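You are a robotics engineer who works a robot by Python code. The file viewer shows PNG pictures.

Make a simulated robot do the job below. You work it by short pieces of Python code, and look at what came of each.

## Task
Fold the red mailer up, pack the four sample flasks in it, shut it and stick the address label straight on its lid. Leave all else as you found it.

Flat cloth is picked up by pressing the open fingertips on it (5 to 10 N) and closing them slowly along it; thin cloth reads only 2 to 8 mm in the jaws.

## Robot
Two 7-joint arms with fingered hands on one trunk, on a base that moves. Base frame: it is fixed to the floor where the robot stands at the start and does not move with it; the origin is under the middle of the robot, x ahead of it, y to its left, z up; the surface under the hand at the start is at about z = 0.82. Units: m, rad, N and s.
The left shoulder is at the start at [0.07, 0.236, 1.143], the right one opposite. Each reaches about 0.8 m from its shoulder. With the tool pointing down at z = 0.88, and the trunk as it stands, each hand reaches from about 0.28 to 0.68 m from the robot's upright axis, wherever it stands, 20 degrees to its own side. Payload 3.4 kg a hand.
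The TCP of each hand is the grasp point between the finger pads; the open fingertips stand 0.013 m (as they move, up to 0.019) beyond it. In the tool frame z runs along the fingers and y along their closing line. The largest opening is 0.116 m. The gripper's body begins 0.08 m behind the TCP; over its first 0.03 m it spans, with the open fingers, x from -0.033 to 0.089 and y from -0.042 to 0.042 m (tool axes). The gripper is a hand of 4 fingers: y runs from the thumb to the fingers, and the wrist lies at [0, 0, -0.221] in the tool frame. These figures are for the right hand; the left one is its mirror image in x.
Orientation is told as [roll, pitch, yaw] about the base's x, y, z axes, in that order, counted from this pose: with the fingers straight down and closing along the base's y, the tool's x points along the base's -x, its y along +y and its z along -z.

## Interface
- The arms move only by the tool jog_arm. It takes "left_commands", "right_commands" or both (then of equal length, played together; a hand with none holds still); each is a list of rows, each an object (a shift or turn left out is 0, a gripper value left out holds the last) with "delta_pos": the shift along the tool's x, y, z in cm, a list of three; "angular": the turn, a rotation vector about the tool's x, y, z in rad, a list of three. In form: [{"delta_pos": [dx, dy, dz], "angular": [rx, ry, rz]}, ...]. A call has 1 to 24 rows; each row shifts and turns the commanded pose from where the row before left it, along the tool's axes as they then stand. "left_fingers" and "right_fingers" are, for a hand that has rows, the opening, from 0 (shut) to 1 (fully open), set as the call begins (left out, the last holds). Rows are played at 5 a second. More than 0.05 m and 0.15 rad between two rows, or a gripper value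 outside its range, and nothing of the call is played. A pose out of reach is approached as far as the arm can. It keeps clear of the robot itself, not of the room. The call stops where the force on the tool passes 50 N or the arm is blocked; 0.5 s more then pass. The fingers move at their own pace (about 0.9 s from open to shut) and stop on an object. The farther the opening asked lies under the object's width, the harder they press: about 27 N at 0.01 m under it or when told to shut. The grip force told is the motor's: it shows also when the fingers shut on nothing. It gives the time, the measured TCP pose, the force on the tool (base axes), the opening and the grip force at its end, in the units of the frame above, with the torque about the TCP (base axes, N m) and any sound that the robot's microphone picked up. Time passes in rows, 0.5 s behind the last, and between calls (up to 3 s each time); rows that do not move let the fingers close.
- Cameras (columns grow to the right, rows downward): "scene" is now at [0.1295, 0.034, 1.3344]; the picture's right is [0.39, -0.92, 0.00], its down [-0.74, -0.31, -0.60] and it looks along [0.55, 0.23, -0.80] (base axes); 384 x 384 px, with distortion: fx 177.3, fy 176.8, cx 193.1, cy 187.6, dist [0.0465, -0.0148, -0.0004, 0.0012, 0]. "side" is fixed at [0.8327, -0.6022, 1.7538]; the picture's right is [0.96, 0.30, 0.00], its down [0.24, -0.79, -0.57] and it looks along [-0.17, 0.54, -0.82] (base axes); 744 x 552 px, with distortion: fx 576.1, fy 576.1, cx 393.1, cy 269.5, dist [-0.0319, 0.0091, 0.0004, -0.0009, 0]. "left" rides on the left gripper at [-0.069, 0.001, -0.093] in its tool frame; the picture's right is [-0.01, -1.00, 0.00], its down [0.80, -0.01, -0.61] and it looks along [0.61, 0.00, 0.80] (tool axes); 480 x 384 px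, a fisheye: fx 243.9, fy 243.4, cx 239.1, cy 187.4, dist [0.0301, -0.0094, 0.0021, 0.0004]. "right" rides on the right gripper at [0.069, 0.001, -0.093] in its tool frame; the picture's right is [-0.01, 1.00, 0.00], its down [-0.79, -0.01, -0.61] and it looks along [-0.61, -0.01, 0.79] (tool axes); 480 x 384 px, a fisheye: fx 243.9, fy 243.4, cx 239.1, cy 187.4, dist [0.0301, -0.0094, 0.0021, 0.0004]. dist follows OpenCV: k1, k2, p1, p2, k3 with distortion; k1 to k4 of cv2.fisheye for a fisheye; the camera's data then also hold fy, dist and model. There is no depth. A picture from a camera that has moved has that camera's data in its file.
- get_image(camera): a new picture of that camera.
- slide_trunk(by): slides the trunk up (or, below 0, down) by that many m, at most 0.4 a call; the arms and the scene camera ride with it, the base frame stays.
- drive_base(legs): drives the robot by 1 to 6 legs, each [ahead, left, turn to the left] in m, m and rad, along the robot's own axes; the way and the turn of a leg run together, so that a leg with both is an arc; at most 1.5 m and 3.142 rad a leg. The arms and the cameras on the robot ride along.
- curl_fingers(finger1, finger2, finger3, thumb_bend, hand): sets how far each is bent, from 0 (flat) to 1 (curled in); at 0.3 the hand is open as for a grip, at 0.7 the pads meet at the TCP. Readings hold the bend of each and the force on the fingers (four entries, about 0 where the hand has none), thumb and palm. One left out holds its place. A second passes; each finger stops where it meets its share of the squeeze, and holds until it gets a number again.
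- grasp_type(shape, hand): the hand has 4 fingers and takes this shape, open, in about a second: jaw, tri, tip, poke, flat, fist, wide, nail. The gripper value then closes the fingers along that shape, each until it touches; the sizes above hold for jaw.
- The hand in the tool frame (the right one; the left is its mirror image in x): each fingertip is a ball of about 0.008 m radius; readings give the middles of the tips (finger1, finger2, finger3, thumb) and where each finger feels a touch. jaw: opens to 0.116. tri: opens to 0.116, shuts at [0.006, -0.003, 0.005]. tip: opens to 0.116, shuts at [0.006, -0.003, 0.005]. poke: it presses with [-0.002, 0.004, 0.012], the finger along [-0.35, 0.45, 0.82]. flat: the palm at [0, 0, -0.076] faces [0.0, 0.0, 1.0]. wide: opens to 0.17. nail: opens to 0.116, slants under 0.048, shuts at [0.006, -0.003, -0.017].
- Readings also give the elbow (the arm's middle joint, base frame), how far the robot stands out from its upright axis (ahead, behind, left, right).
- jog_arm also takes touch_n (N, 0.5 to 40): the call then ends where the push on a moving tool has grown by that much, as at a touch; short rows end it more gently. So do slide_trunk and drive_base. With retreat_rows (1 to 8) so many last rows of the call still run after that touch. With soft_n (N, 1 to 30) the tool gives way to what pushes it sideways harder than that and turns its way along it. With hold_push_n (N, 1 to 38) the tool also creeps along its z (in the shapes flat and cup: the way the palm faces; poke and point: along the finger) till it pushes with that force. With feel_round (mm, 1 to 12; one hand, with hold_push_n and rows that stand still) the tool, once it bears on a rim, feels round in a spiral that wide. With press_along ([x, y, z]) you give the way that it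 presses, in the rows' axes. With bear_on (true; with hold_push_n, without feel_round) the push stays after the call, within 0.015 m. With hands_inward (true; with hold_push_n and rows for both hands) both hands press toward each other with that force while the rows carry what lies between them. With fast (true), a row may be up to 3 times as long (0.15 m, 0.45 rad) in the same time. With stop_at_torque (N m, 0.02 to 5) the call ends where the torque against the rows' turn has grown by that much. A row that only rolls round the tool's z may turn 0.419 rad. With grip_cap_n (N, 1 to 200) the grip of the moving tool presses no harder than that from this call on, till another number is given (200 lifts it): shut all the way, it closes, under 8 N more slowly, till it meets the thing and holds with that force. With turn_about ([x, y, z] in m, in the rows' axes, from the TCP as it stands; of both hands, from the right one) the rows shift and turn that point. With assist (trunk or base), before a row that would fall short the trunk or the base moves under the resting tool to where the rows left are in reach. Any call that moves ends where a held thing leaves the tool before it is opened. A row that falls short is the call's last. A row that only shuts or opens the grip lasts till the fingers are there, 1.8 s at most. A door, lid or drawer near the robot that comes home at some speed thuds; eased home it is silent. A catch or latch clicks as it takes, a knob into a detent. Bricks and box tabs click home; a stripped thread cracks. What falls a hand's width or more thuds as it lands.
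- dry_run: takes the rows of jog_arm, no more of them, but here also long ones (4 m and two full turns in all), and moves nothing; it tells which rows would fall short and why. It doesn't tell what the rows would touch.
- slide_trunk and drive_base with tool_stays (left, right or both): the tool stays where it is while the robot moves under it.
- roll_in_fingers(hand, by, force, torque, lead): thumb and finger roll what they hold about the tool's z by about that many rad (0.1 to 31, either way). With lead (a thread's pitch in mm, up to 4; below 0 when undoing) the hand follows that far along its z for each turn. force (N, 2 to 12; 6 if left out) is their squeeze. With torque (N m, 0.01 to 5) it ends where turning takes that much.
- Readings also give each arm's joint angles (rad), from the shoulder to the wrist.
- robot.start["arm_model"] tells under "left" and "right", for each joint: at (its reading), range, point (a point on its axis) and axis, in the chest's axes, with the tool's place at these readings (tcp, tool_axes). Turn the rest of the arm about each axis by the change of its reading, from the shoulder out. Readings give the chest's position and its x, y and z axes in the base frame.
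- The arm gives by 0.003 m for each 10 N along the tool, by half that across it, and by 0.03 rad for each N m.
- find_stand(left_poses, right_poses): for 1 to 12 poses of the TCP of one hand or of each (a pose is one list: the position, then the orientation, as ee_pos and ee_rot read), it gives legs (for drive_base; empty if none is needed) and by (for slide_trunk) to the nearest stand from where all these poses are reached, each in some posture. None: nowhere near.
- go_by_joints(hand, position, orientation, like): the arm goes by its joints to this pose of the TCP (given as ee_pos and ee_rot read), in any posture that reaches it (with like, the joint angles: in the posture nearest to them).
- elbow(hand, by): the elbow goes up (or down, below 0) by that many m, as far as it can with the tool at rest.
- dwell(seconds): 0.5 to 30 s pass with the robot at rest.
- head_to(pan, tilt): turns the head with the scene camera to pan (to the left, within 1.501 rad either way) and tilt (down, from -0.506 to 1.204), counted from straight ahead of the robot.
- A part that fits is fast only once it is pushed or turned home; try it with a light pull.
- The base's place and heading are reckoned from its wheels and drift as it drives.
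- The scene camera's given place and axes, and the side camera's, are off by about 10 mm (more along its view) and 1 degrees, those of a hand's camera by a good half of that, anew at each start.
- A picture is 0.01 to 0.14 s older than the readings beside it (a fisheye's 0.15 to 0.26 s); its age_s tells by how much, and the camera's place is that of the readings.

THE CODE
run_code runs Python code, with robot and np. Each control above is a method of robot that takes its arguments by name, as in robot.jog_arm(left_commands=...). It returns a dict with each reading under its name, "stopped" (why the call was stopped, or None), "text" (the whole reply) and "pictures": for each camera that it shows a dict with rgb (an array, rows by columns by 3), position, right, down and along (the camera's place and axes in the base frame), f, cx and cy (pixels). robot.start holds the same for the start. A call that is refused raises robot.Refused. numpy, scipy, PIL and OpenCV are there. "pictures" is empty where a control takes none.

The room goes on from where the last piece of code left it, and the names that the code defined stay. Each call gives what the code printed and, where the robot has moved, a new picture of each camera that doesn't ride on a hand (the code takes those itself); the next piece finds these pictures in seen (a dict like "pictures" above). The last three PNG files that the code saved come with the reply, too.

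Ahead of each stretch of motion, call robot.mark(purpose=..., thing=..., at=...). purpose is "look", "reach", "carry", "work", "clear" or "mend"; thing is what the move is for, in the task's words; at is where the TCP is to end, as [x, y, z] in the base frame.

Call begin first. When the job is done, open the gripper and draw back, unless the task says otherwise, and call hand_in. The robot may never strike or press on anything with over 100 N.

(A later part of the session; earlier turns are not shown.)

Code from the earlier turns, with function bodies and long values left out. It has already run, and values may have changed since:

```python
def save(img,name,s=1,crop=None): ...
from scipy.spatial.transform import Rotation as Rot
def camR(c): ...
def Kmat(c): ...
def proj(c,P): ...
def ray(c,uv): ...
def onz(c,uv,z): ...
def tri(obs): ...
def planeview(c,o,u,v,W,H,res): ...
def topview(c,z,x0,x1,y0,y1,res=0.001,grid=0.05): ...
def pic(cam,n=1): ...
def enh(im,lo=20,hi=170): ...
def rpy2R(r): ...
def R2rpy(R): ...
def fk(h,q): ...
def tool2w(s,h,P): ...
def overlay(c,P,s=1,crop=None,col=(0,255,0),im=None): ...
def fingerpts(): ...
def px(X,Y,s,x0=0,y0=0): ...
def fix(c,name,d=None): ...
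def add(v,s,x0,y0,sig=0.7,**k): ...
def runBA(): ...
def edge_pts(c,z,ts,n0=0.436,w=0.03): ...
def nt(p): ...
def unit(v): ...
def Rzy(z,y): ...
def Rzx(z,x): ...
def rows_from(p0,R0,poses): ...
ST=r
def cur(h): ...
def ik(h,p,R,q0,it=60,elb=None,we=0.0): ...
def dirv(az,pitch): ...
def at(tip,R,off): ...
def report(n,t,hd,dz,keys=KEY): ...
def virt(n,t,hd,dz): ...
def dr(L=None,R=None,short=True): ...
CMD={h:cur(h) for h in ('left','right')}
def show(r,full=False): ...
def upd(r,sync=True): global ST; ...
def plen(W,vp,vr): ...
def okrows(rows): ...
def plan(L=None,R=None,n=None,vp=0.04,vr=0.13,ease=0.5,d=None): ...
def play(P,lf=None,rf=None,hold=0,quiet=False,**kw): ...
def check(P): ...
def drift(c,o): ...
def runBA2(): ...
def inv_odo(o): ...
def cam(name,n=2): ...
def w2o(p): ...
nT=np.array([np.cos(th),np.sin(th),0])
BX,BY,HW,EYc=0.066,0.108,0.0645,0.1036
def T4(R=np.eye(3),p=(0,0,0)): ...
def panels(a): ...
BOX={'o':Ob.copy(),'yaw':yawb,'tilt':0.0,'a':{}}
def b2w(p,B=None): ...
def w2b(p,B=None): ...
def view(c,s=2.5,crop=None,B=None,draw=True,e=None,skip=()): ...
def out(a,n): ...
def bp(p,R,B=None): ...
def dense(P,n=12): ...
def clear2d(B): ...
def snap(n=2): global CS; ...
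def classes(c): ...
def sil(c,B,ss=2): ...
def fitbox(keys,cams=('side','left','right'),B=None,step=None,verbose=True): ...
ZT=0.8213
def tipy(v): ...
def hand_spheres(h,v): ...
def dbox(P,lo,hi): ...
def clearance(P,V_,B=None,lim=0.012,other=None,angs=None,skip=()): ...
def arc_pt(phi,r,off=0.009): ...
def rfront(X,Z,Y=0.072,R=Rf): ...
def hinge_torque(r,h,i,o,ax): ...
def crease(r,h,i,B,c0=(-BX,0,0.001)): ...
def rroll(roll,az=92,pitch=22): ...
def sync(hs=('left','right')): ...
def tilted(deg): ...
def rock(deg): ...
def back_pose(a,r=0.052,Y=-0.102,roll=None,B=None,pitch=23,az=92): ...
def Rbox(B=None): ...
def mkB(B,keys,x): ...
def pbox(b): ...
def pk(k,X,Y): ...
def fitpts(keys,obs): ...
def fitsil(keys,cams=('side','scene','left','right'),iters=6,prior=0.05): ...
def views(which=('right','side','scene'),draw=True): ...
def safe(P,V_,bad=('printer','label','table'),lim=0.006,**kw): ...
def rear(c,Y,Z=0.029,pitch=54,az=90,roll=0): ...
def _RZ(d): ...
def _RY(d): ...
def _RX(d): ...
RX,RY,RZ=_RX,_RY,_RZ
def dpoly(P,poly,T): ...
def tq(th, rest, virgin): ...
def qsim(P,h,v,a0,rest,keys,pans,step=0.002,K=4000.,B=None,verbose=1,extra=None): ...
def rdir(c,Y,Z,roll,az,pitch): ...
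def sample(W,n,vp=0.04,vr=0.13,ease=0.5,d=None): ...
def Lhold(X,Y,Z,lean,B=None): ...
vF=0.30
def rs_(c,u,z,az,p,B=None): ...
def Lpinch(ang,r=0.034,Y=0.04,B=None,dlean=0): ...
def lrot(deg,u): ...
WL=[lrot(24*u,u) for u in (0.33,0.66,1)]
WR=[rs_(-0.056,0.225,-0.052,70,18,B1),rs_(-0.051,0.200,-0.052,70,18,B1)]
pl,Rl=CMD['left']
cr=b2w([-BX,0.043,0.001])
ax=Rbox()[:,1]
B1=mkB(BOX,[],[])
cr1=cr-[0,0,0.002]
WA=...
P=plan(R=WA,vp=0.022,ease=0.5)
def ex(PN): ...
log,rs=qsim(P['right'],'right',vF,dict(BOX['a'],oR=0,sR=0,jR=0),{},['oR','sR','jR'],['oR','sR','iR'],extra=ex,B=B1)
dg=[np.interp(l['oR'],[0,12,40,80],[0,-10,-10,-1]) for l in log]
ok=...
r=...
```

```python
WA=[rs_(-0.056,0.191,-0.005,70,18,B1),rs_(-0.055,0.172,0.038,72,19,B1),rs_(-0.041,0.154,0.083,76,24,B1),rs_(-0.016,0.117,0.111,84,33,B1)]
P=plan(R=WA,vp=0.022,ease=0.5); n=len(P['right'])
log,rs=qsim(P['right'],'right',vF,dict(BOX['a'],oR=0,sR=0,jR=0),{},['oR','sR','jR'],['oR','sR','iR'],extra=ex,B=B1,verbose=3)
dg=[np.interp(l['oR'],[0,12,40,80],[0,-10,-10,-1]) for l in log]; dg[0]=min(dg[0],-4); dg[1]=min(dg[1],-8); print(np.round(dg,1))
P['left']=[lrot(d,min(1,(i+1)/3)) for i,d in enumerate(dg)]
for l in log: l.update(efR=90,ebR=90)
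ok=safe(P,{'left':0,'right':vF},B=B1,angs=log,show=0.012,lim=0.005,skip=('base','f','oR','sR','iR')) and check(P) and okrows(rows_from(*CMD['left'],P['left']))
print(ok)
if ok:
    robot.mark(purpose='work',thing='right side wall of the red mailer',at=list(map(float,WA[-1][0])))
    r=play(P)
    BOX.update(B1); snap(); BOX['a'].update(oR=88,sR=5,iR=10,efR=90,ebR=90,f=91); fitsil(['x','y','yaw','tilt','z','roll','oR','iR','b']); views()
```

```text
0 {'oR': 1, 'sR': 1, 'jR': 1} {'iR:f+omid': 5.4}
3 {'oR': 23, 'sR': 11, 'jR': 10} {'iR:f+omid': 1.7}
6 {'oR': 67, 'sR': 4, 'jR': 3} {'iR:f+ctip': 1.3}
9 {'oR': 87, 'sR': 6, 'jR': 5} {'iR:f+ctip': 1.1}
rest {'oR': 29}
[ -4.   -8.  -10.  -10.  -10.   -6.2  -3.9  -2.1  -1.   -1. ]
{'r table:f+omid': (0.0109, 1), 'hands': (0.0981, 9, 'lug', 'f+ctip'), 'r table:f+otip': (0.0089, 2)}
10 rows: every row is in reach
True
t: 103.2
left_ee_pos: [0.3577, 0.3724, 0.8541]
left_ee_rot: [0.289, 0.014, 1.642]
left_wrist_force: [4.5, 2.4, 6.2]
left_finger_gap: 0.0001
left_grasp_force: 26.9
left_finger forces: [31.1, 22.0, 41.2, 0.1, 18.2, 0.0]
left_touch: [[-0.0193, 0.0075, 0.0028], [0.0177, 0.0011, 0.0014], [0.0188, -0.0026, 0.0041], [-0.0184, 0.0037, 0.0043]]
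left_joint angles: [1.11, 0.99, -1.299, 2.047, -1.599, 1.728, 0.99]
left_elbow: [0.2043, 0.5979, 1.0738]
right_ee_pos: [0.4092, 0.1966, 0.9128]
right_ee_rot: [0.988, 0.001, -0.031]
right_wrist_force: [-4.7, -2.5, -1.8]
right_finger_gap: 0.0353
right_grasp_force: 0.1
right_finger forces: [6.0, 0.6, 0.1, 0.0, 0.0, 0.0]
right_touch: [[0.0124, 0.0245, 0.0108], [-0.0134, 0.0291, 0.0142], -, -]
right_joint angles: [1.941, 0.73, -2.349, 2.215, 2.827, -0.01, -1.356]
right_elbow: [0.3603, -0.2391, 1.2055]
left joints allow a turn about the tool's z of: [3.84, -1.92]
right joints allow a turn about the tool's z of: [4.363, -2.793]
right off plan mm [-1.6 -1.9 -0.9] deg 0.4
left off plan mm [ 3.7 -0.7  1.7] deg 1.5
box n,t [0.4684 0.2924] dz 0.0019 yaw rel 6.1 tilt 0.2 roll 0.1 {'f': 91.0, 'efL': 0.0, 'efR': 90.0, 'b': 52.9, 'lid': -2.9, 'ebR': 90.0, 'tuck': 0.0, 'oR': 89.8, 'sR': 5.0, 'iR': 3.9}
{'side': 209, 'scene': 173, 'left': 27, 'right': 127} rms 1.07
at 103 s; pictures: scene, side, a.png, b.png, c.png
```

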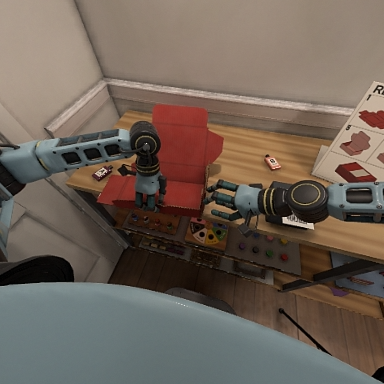

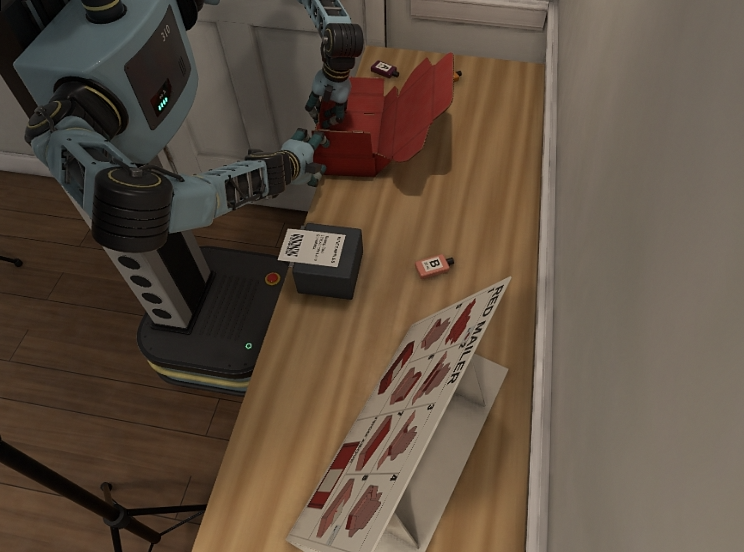

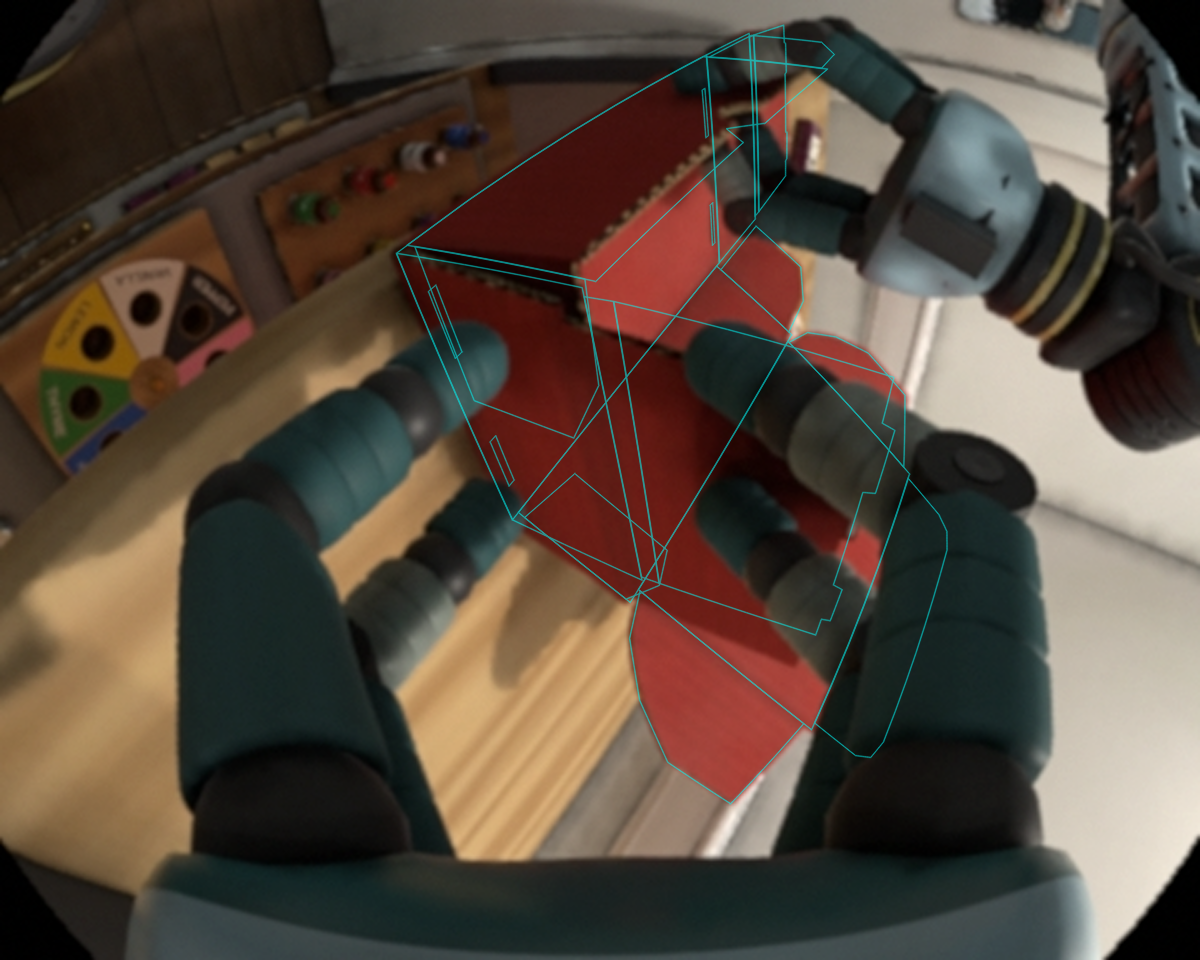

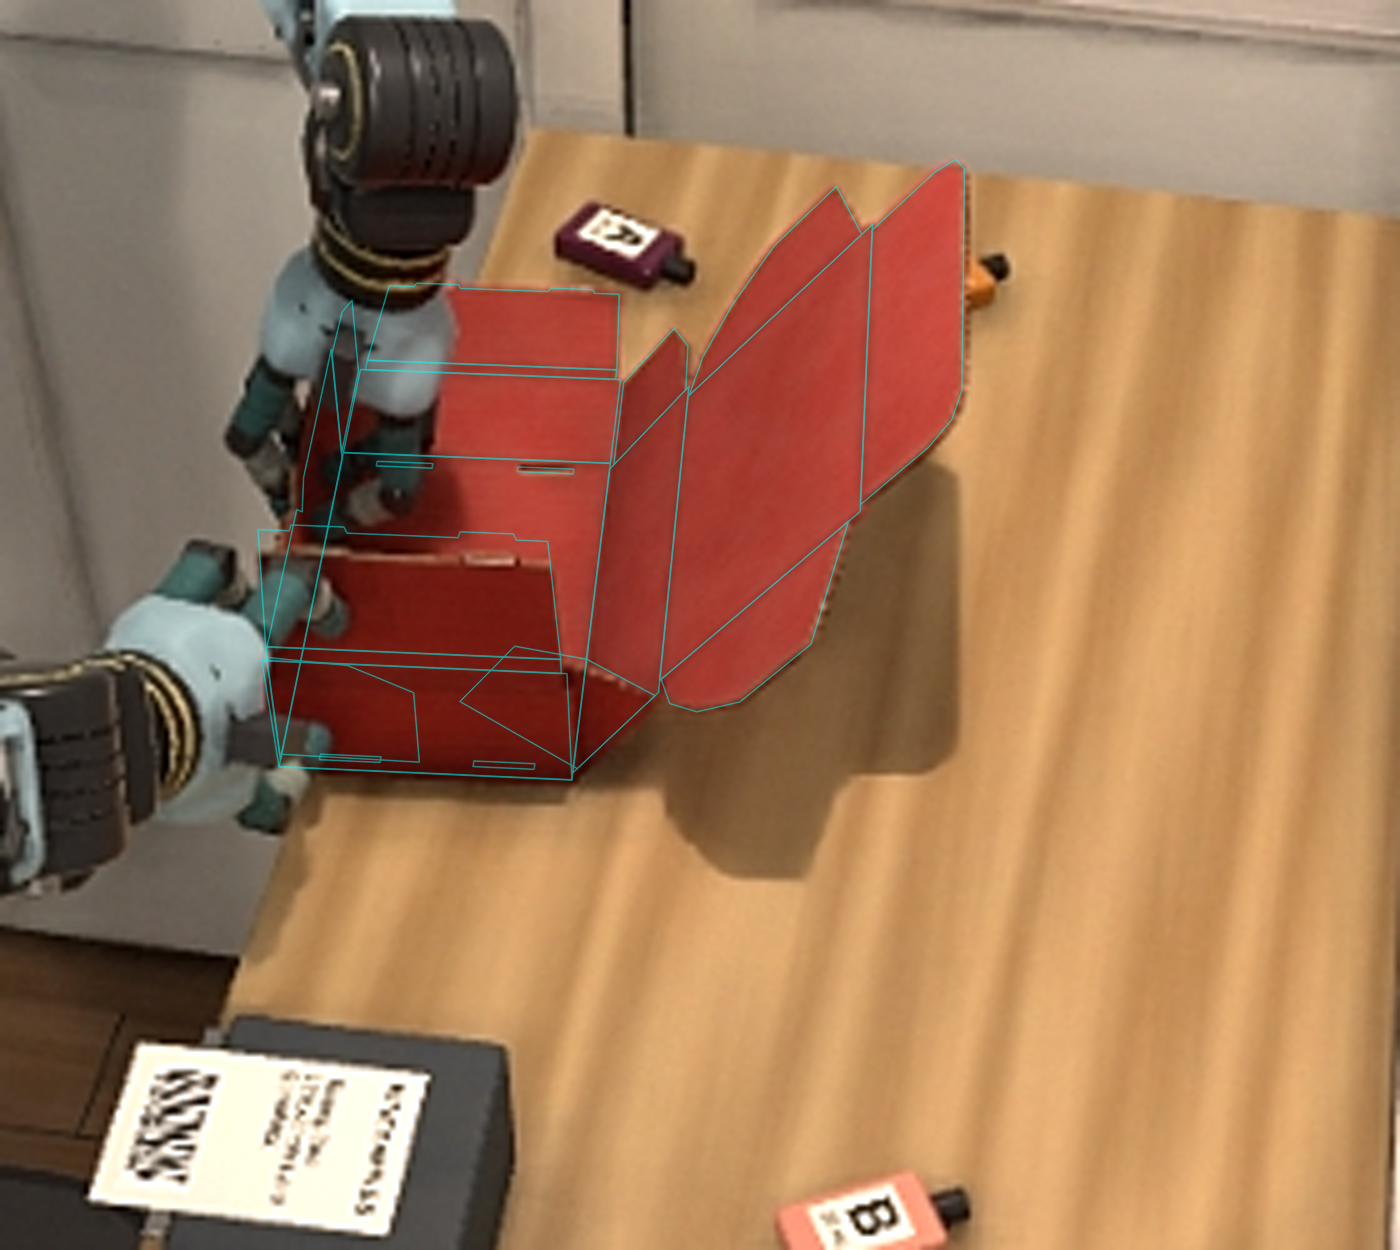

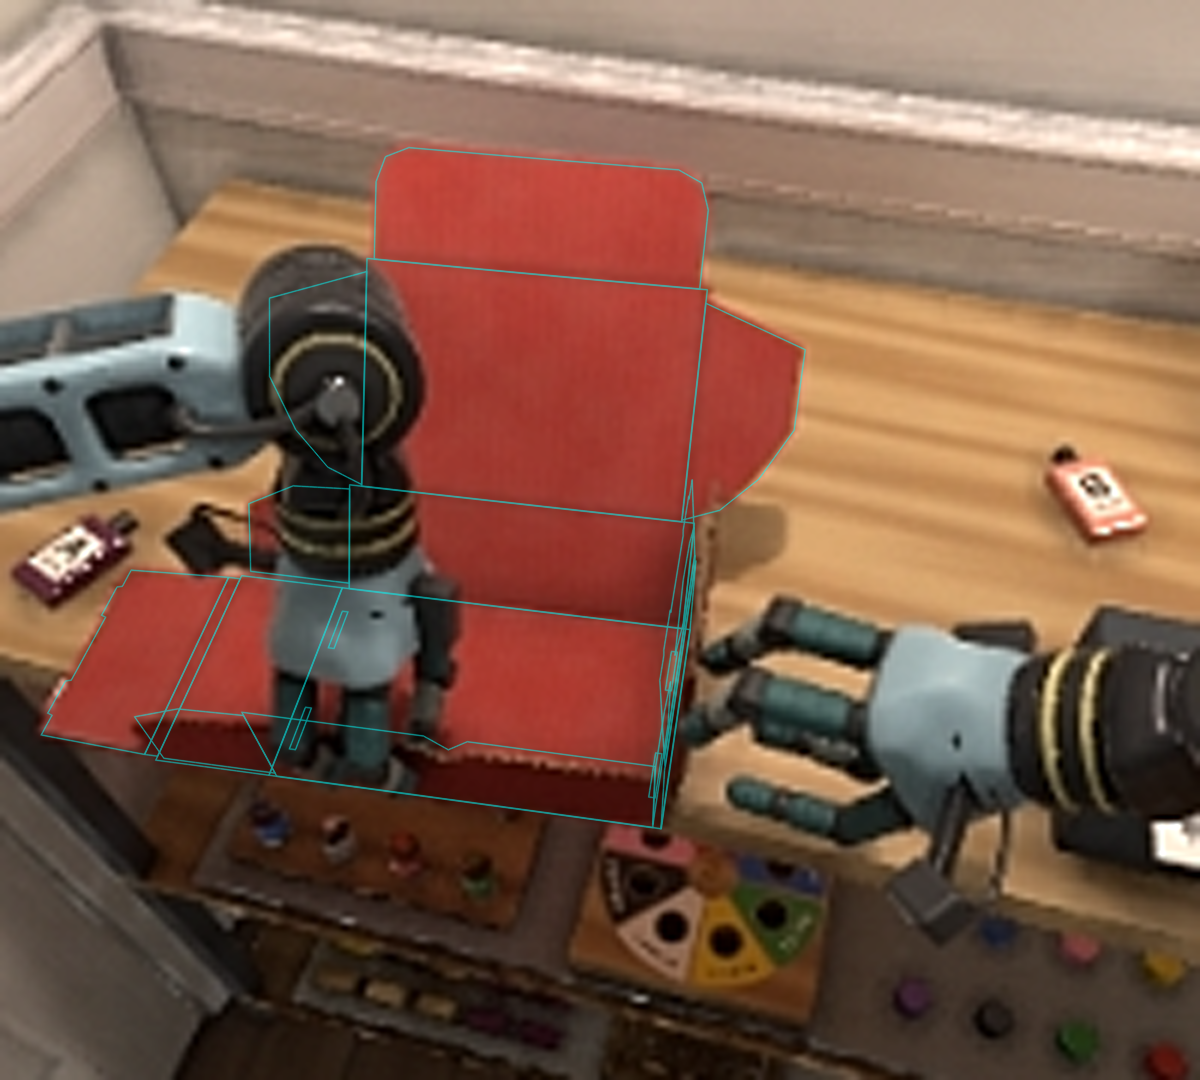

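```python
BOX['a'].update(oR=84,sR=2,iR=4)
fitsil(['x','y','yaw','tilt','z','roll','oR','iR','f'])
print('right tips in box',[w2b(tool2w(ST,'right',np.array(t))).round(4) for t in ST['right_fingertips']])
print('left tips in box',[w2b(tool2w(ST,'left',np.array(t))).round(4) for t in ST['left_fingertips']]); print(ST['left_fingertips'])
print(ST['left_moment'],ST['right_moment'])
views(('right','left','side'))
```

```text
box n,t [0.4695 0.2926] dz 0.0006 yaw rel 6.4 tilt 0.5 roll 0.2 {'f': 85.0, 'efL': 0.0, 'efR': 90.0, 'b': 52.9, 'lid': -2.9, 'ebR': 90.0, 'tuck': 0.0, 'oR': 89.4, 'sR': 2.0, 'iR': -1.0}
{'side': 205, 'scene': 171, 'left': 39, 'right': 128} rms 1.05
right tips in box [array([-0.069 , -0.1217,  0.108 ]), array([-0.0316, -0.1278,  0.1118]), array([-0.0391, -0.1558,  0.0677]), array([-0.0765, -0.1465,  0.0677])]
left tips in box [array([-0.0743,  0.0624,  0.0304]), array([-0.0746,  0.0238,  0.0318]), array([-0.062 ,  0.0218,  0.0281]), array([-0.0617,  0.06  ,  0.0293])]
[[-0.0191, 0.0114, 0.0054], [0.0191, 0.006, 0.003], [0.0189, -0.0073, 0.0028], [-0.0188, -0.0012, 0.0027]]
[-0.14, -0.23, 0.77] [-0.02, -0.1, 0.13]
at 103 s; pictures: a.png, b.png, c.png
```

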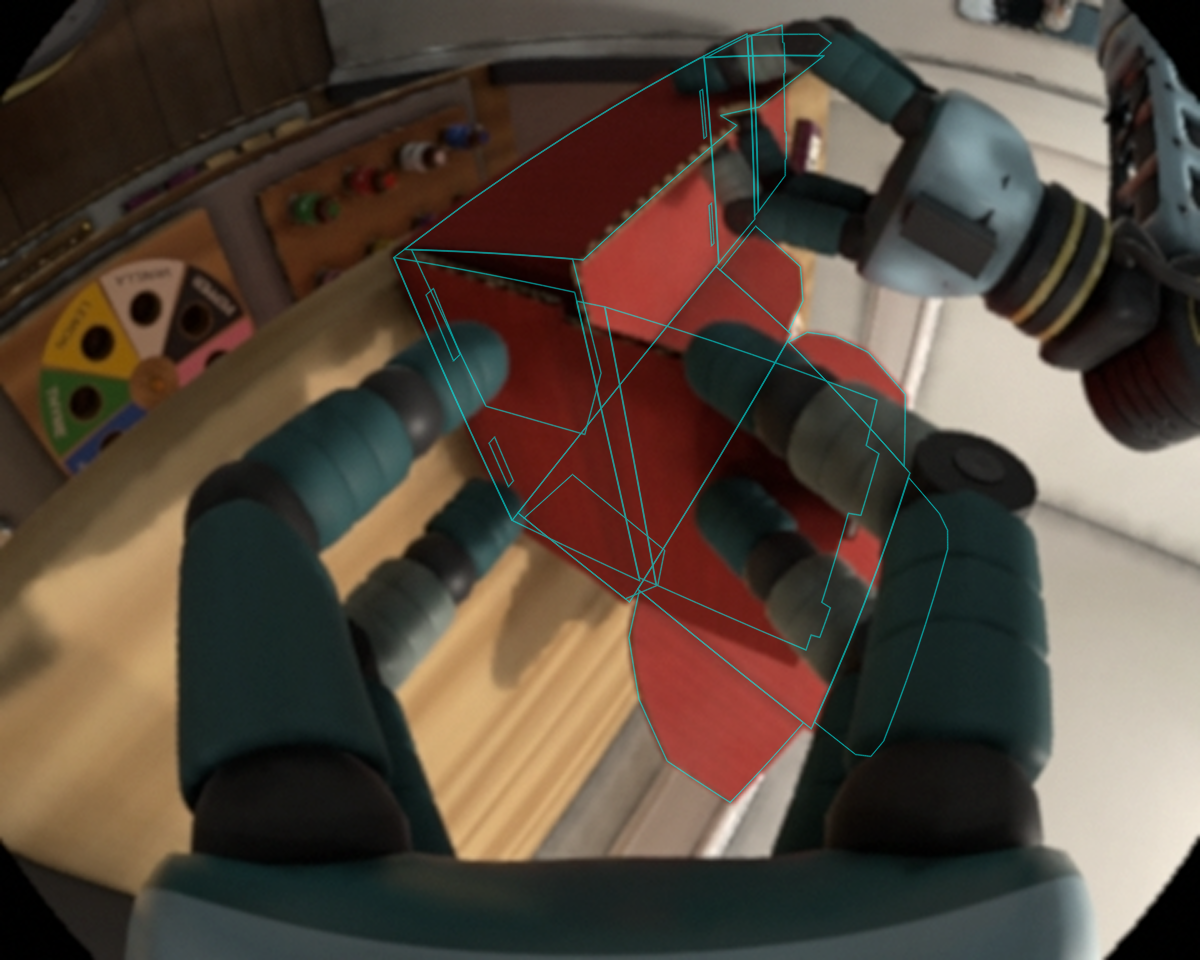

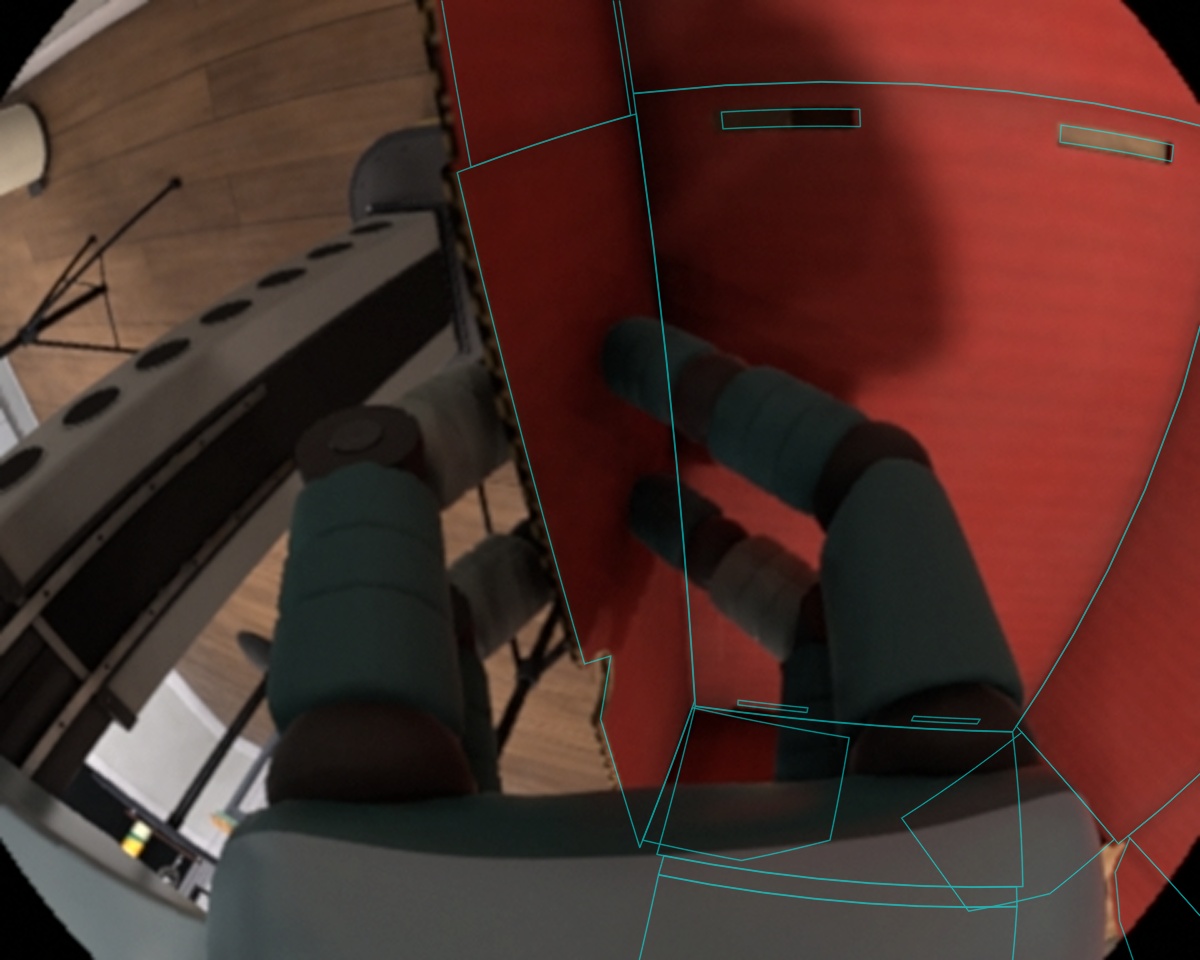

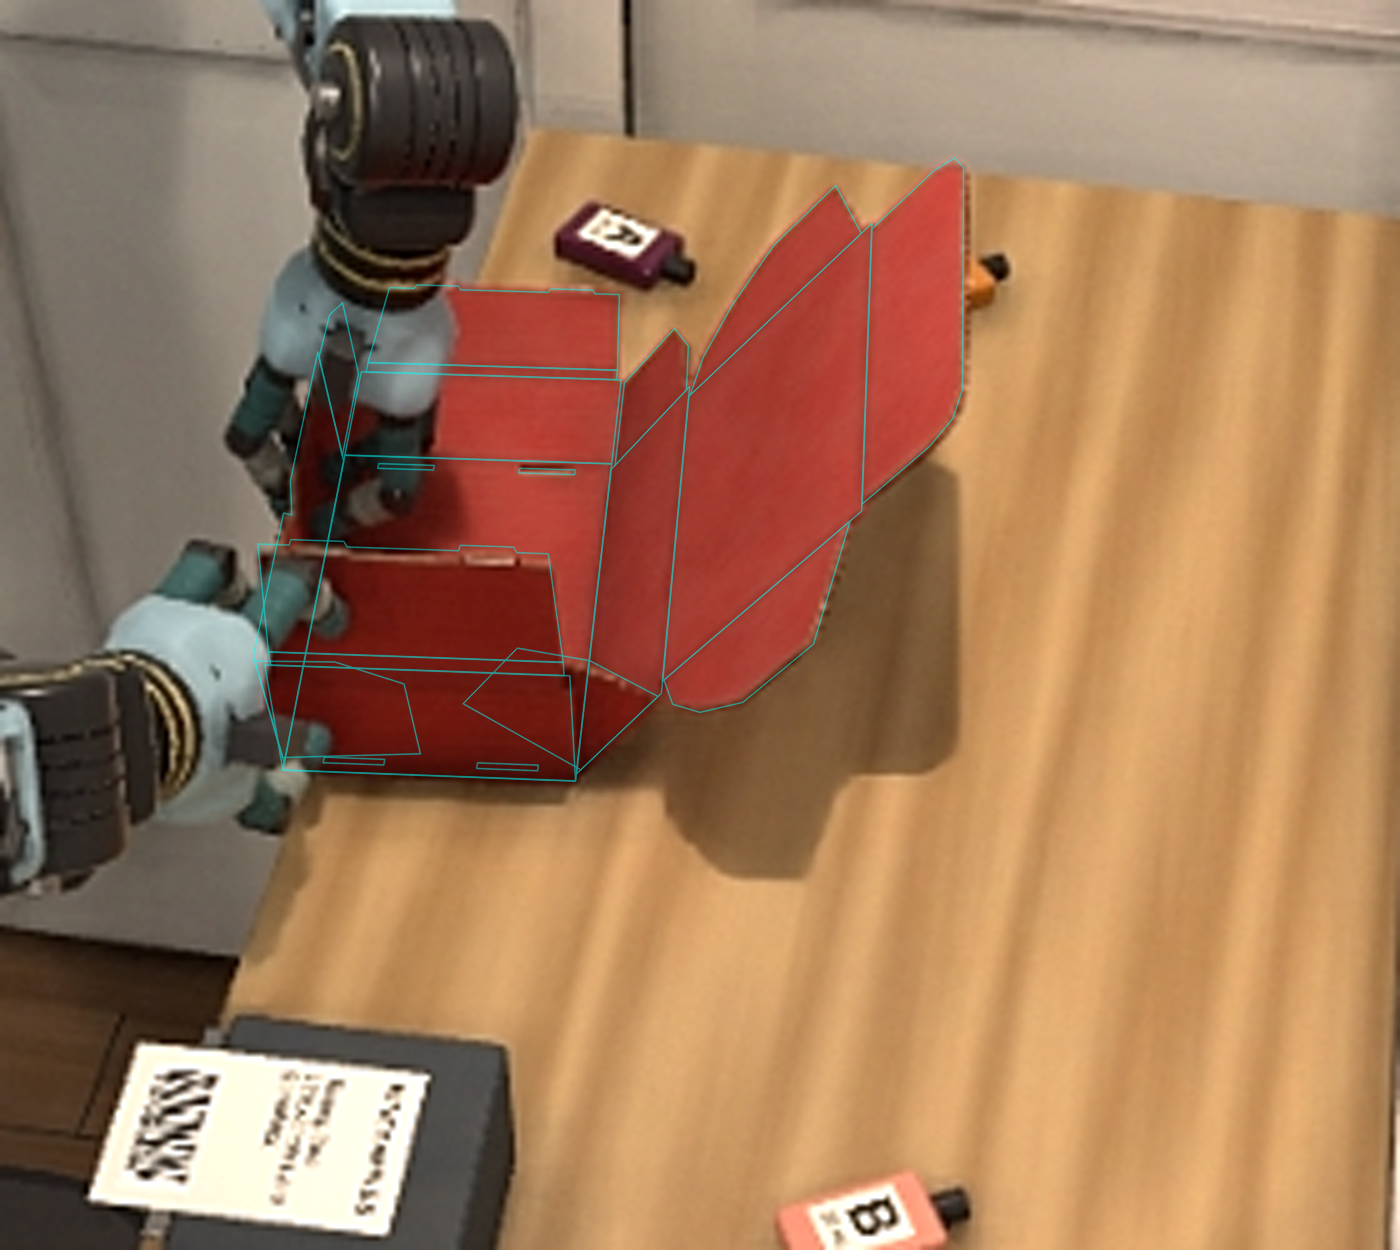

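```python
sync(); BOX['a'].update(oR=87,iR=0,sR=0)
pr,Rr=CMD['right']; to=tool2w(ST,'right',np.array(ST['right_fingertips'][1]))
Q=RZ(15); U1=(to+Q@(pr-to)+Rbox()@[-0.002,0,0],Q@Rr)
B2=mkB(B1,[],[]); B2['yaw']=B1['yaw']+2.5
piv=b2w([-BX,0.043,0],B1); B2['o']=piv+RZ(2.5)@(B1['o']-piv)
U2=rs_(-0.008,0.114,0.112,92,40,B2)
WB=[rs_(-0.003,0.091,0.110,90,48,B2),rs_(0,0.073,0.097,90,60,B2),rs_(0,0.068,0.076,90,70,B2),rs_(0,0.068,0.052,90,78,B2),rs_(0,0.076,0.034,90,86,B2)]
P=plan(R=[U1,U2]+WB,vp=0.02,ease=0.3); 
rows=rows_from(*CMD['right'],P['right']); t=robot.dry_run(right_commands=rows); print(t['text']); print([k for k in t])
```

```text
every row is in reach
right fingertips at the last pose, as now bent (base frame): [[0.413, 0.256, 0.857], [0.45, 0.266, 0.856], [0.456, 0.213, 0.853], [0.418, 0.209, 0.854]]
['stopped', 'text', 'every row is in reach', 'right fingertips at the last pose, as now bent (base frame)', 'pictures']
at 103 s; pictures: scene, side
```

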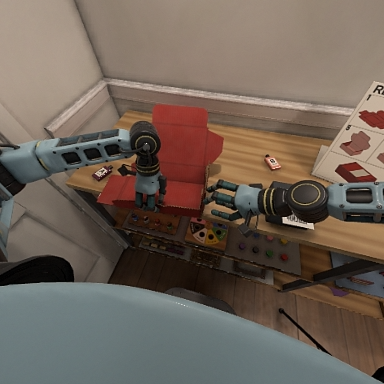

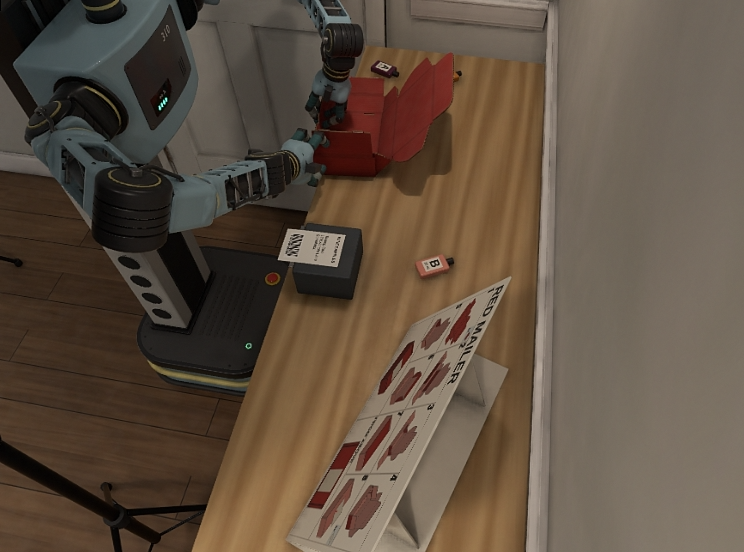

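```python
pl,Rl=CMD['left']; cr=b2w([-BX,0.043,0.001]); cr1=cr.copy(); ax=Rbox(B2)[:,1]
P=plan(R=[U1,U2],vp=0.015,vr=0.08,ease=0.4); n=len(P['right'])
P['left']=[lrot(3*(i+1)/n,0) for i in range(n)]
if check(P):
    robot.mark(purpose='mend',thing='right side wall of the red mailer, fingertip off its edge',at=list(map(float,U2[0])))
    r=play(P)
    a_=BOX['a']; BOX.update(B2); BOX['a']=a_; snap(); BOX['a'].update(oR=90,sR=3,iR=6,f=88); fitsil(['x','y','yaw','tilt','z','roll','oR','iR','b','f']); views()
    print('right tips in box',[w2b(tool2w(ST,'right',np.array(t))).round(4) for t in ST['right_fingertips']]); print(ST['left_moment'])
```

```text
6 rows: every row is in reach
t: 105.1
left_ee_pos: [0.359, 0.3731, 0.8553]
left_ee_rot: [0.338, 0.017, 1.654]
left_wrist_force: [8.8, 2.7, 6.9]
left_finger_gap: 0.0001
left_grasp_force: 26.5
left_finger forces: [35.0, 20.9, 49.9, 0.0, 15.9, 0.0]
left_touch: [[-0.0201, 0.0079, 0.0041], [0.0173, 0.0002, 0.0014], [0.02, -0.0051, 0.0054], [-0.018, 0.0044, 0.0051]]
left_joint angles: [1.115, 0.958, -1.297, 1.988, -1.559, 1.759, 0.977]
left_elbow: [0.2146, 0.5998, 1.0707]
right_ee_pos: [0.4267, 0.2011, 0.9186]
right_ee_rot: [0.872, 0.003, 0.159]
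right_wrist_force: [-10.6, -3.8, 3.7]
right_finger_gap: 0.0358
right_grasp_force: 0.1
right_finger forces: [12.8, 0.0, 0.0, 0.0, 0.0, 0.0]
right_touch: [[0.0144, 0.0304, 0.0129], -, -, -]
right_joint angles: [1.895, 0.684, -2.192, 2.025, 2.468, -0.375, -1.038]
right_elbow: [0.3725, -0.2248, 1.1991]
left joints allow a turn about the tool's z of: [3.84, -1.92]
right joints allow a turn about the tool's z of: [4.363, -2.269]
right off plan mm [-2.  -2.3  1.5] deg 0.4
left off plan mm [0.7 0.9 3.2] deg 2.1
box n,t [0.4729 0.2956] dz 0.0025 yaw rel 10.5 tilt -0.3 roll 0.2 {'f': 87.1, 'efL': 0.0, 'efR': 90.0, 'b': 53.7, 'lid': -2.9, 'ebR': 90.0, 'tuck': 0.0, 'oR': 73.5, 'sR': 3.0, 'iR': -21.8}
{'side': 204, 'scene': 164, 'left': 39, 'right': 120} rms 1.16
right tips in box [array([-0.0681, -0.1159,  0.1125]), array([-0.0303, -0.1221,  0.112 ]), array([-0.0349, -0.1554,  0.0724]), array([-0.0731, -0.1505,  0.072 ])]
[-0.23, -0.41, 1.15]
at 105 s; pictures: scene, side, a.png, b.png, c.png
```

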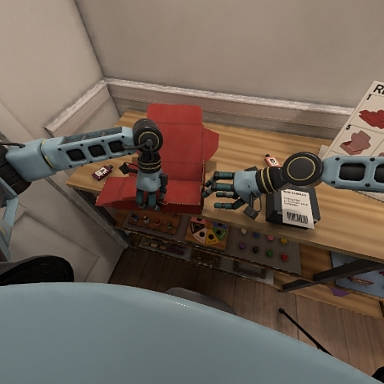

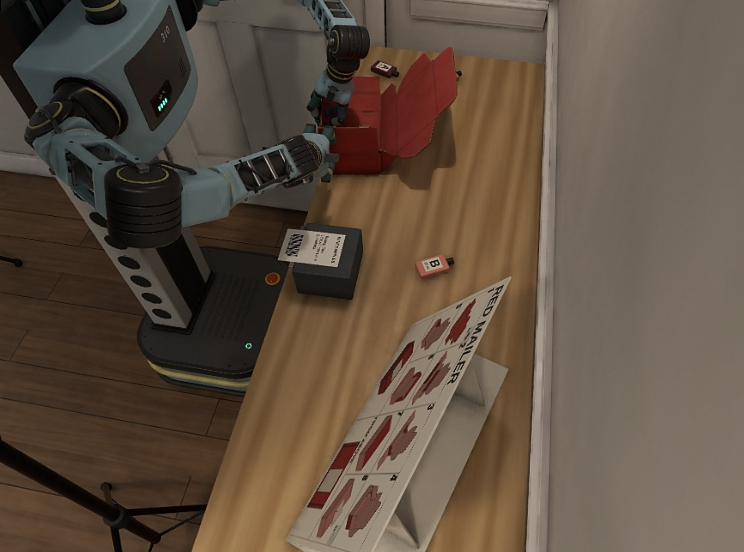

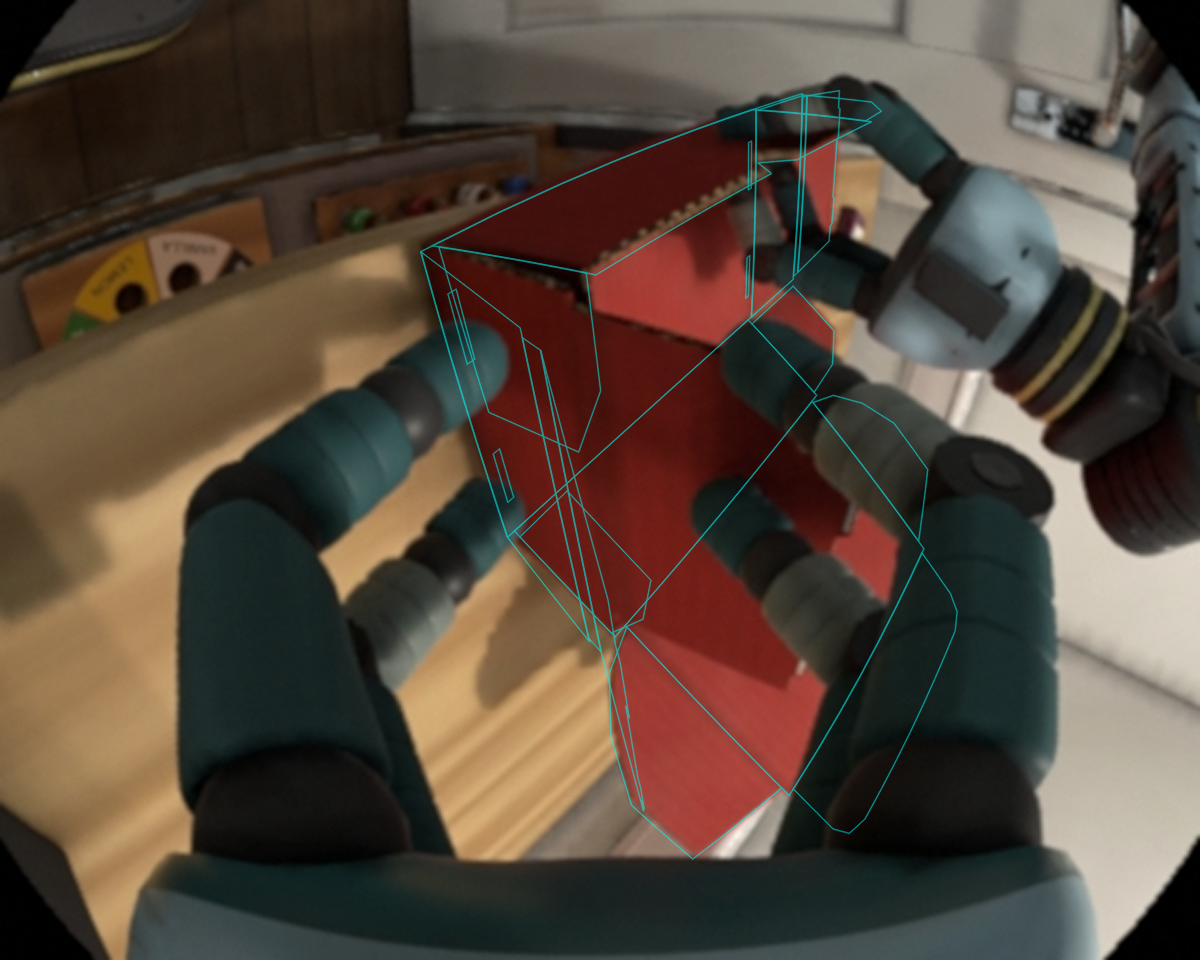

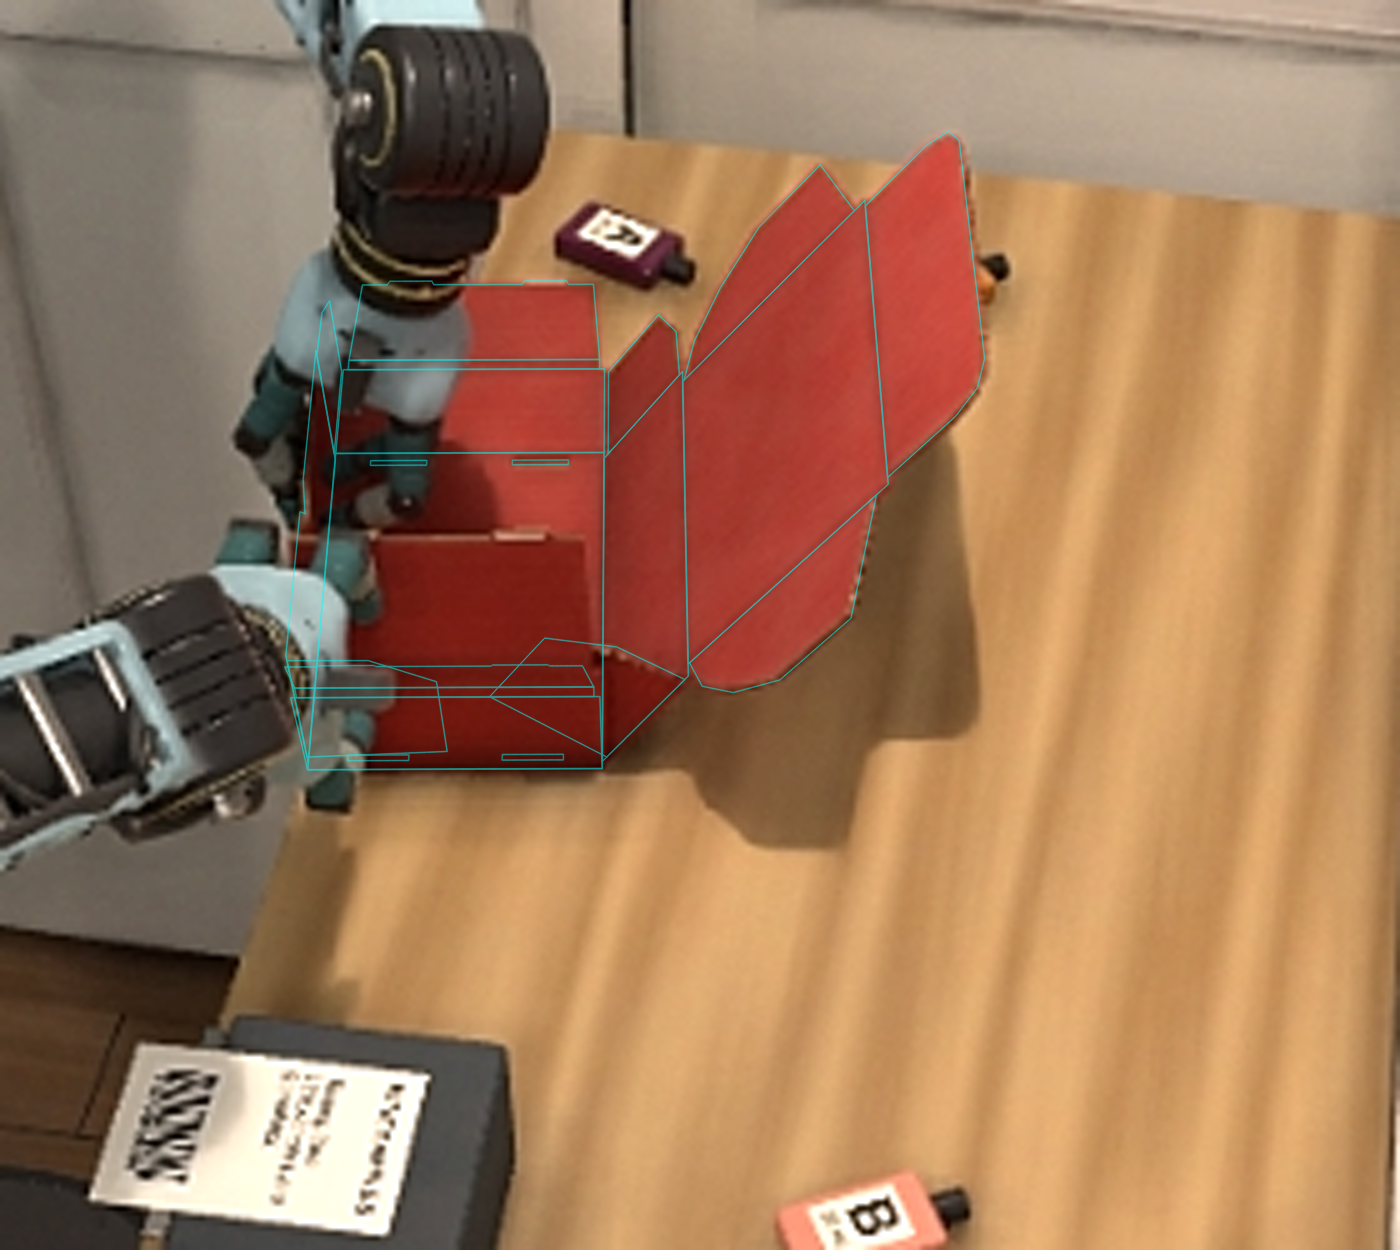

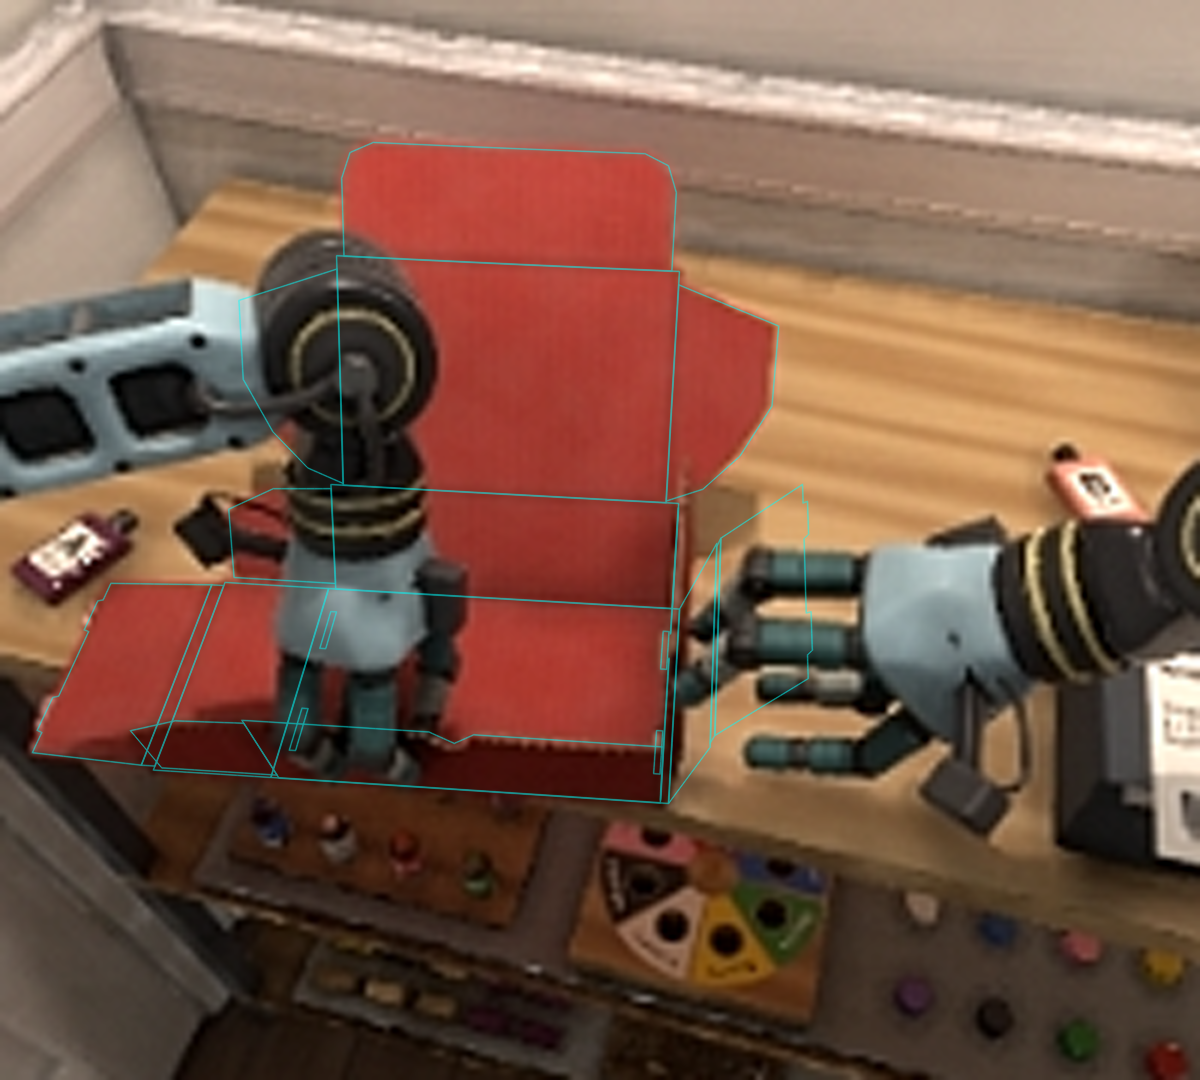

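```python
sync(); BOX['a'].update(oR=88,sR=0,iR=0)
U3=rs_(-0.056,0.127,0.112,106,40,B1)
P=plan(R=[U3],vp=0.016,vr=0.08,ease=0.5)
if check(P):
    robot.mark(purpose='mend',thing='right side wall of the red mailer, fingertip off its edge',at=list(map(float,U3[0])))
    r=play(P)
    a_=BOX['a']; BOX.update(B2); BOX['a']=a_; snap(); BOX['a'].update(oR=84,sR=3,iR=6,f=88); fitsil(['x','y','yaw','tilt','z','roll','b','f']); views()
    print('right tips in box',[w2b(tool2w(ST,'right',np.array(t))).round(4) for t in ST['right_fingertips']]); print(ST['left_moment'])
```

```text
4 rows: every row is in reach
t: 106.5
left_ee_pos: [0.3558, 0.3739, 0.8533]
left_ee_rot: [0.351, 0.009, 1.623]
left_wrist_force: [-0.9, 2.0, 6.2]
left_finger_gap: 0.0001
left_grasp_force: 27.1
left_finger forces: [29.4, 24.8, 29.4, 0.0, 23.8, 0.0]
left_touch: [[-0.019, 0.006, 0.004], [0.018, 0.0023, 0.0018], [0.0192, -0.0019, 0.0037], [-0.0184, 0.0025, 0.0034]]
left_joint angles: [1.112, 0.949, -1.309, 1.986, -1.567, 1.768, 0.958]
left_elbow: [0.2133, 0.595, 1.0698]
right_ee_pos: [0.3815, 0.1856, 0.918]
right_ee_rot: [0.869, 0.0, 0.352]
right_wrist_force: [0.4, -0.5, 0.1]
right_finger_gap: 0.0356
right_grasp_force: 0.1
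right_finger forces: [0.1, 0.8, 0.0, 0.0, 0.1, 0.0]
right_touch: [-, [-0.023, 0.0273, 0.0142], -, -]
right_joint angles: [1.758, 0.787, -2.053, 2.089, 2.32, -0.553, -1.079]
right_elbow: [0.3642, -0.2481, 1.1719]
right joints allow a turn about the tool's z of: [4.363, -2.094]
right off plan mm [2.4 0.9 0.9] deg 0.2
box n,t [0.4627 0.2906] dz 0.0012 yaw rel 3.7 tilt -0.7 roll 0.1 {'f': 91.3, 'efL': 0.0, 'efR': 90.0, 'b': 54.7, 'lid': -2.9, 'ebR': 90.0, 'tuck': 0.0, 'oR': 84.0, 'sR': 3.0, 'iR': 6.0}
{'side': 205, 'scene': 140, 'left': 22, 'right': 52} rms 1.14
right tips in box [array([-0.0943, -0.1316,  0.111 ]), array([-0.0569, -0.1256,  0.112 ]), array([-0.0511, -0.1573,  0.0724]), array([-0.0889, -0.1645,  0.0717])]
[-0.04, -0.15, 0.23]
at 107 s; pictures: scene, side, a.png, b.png, c.png
```

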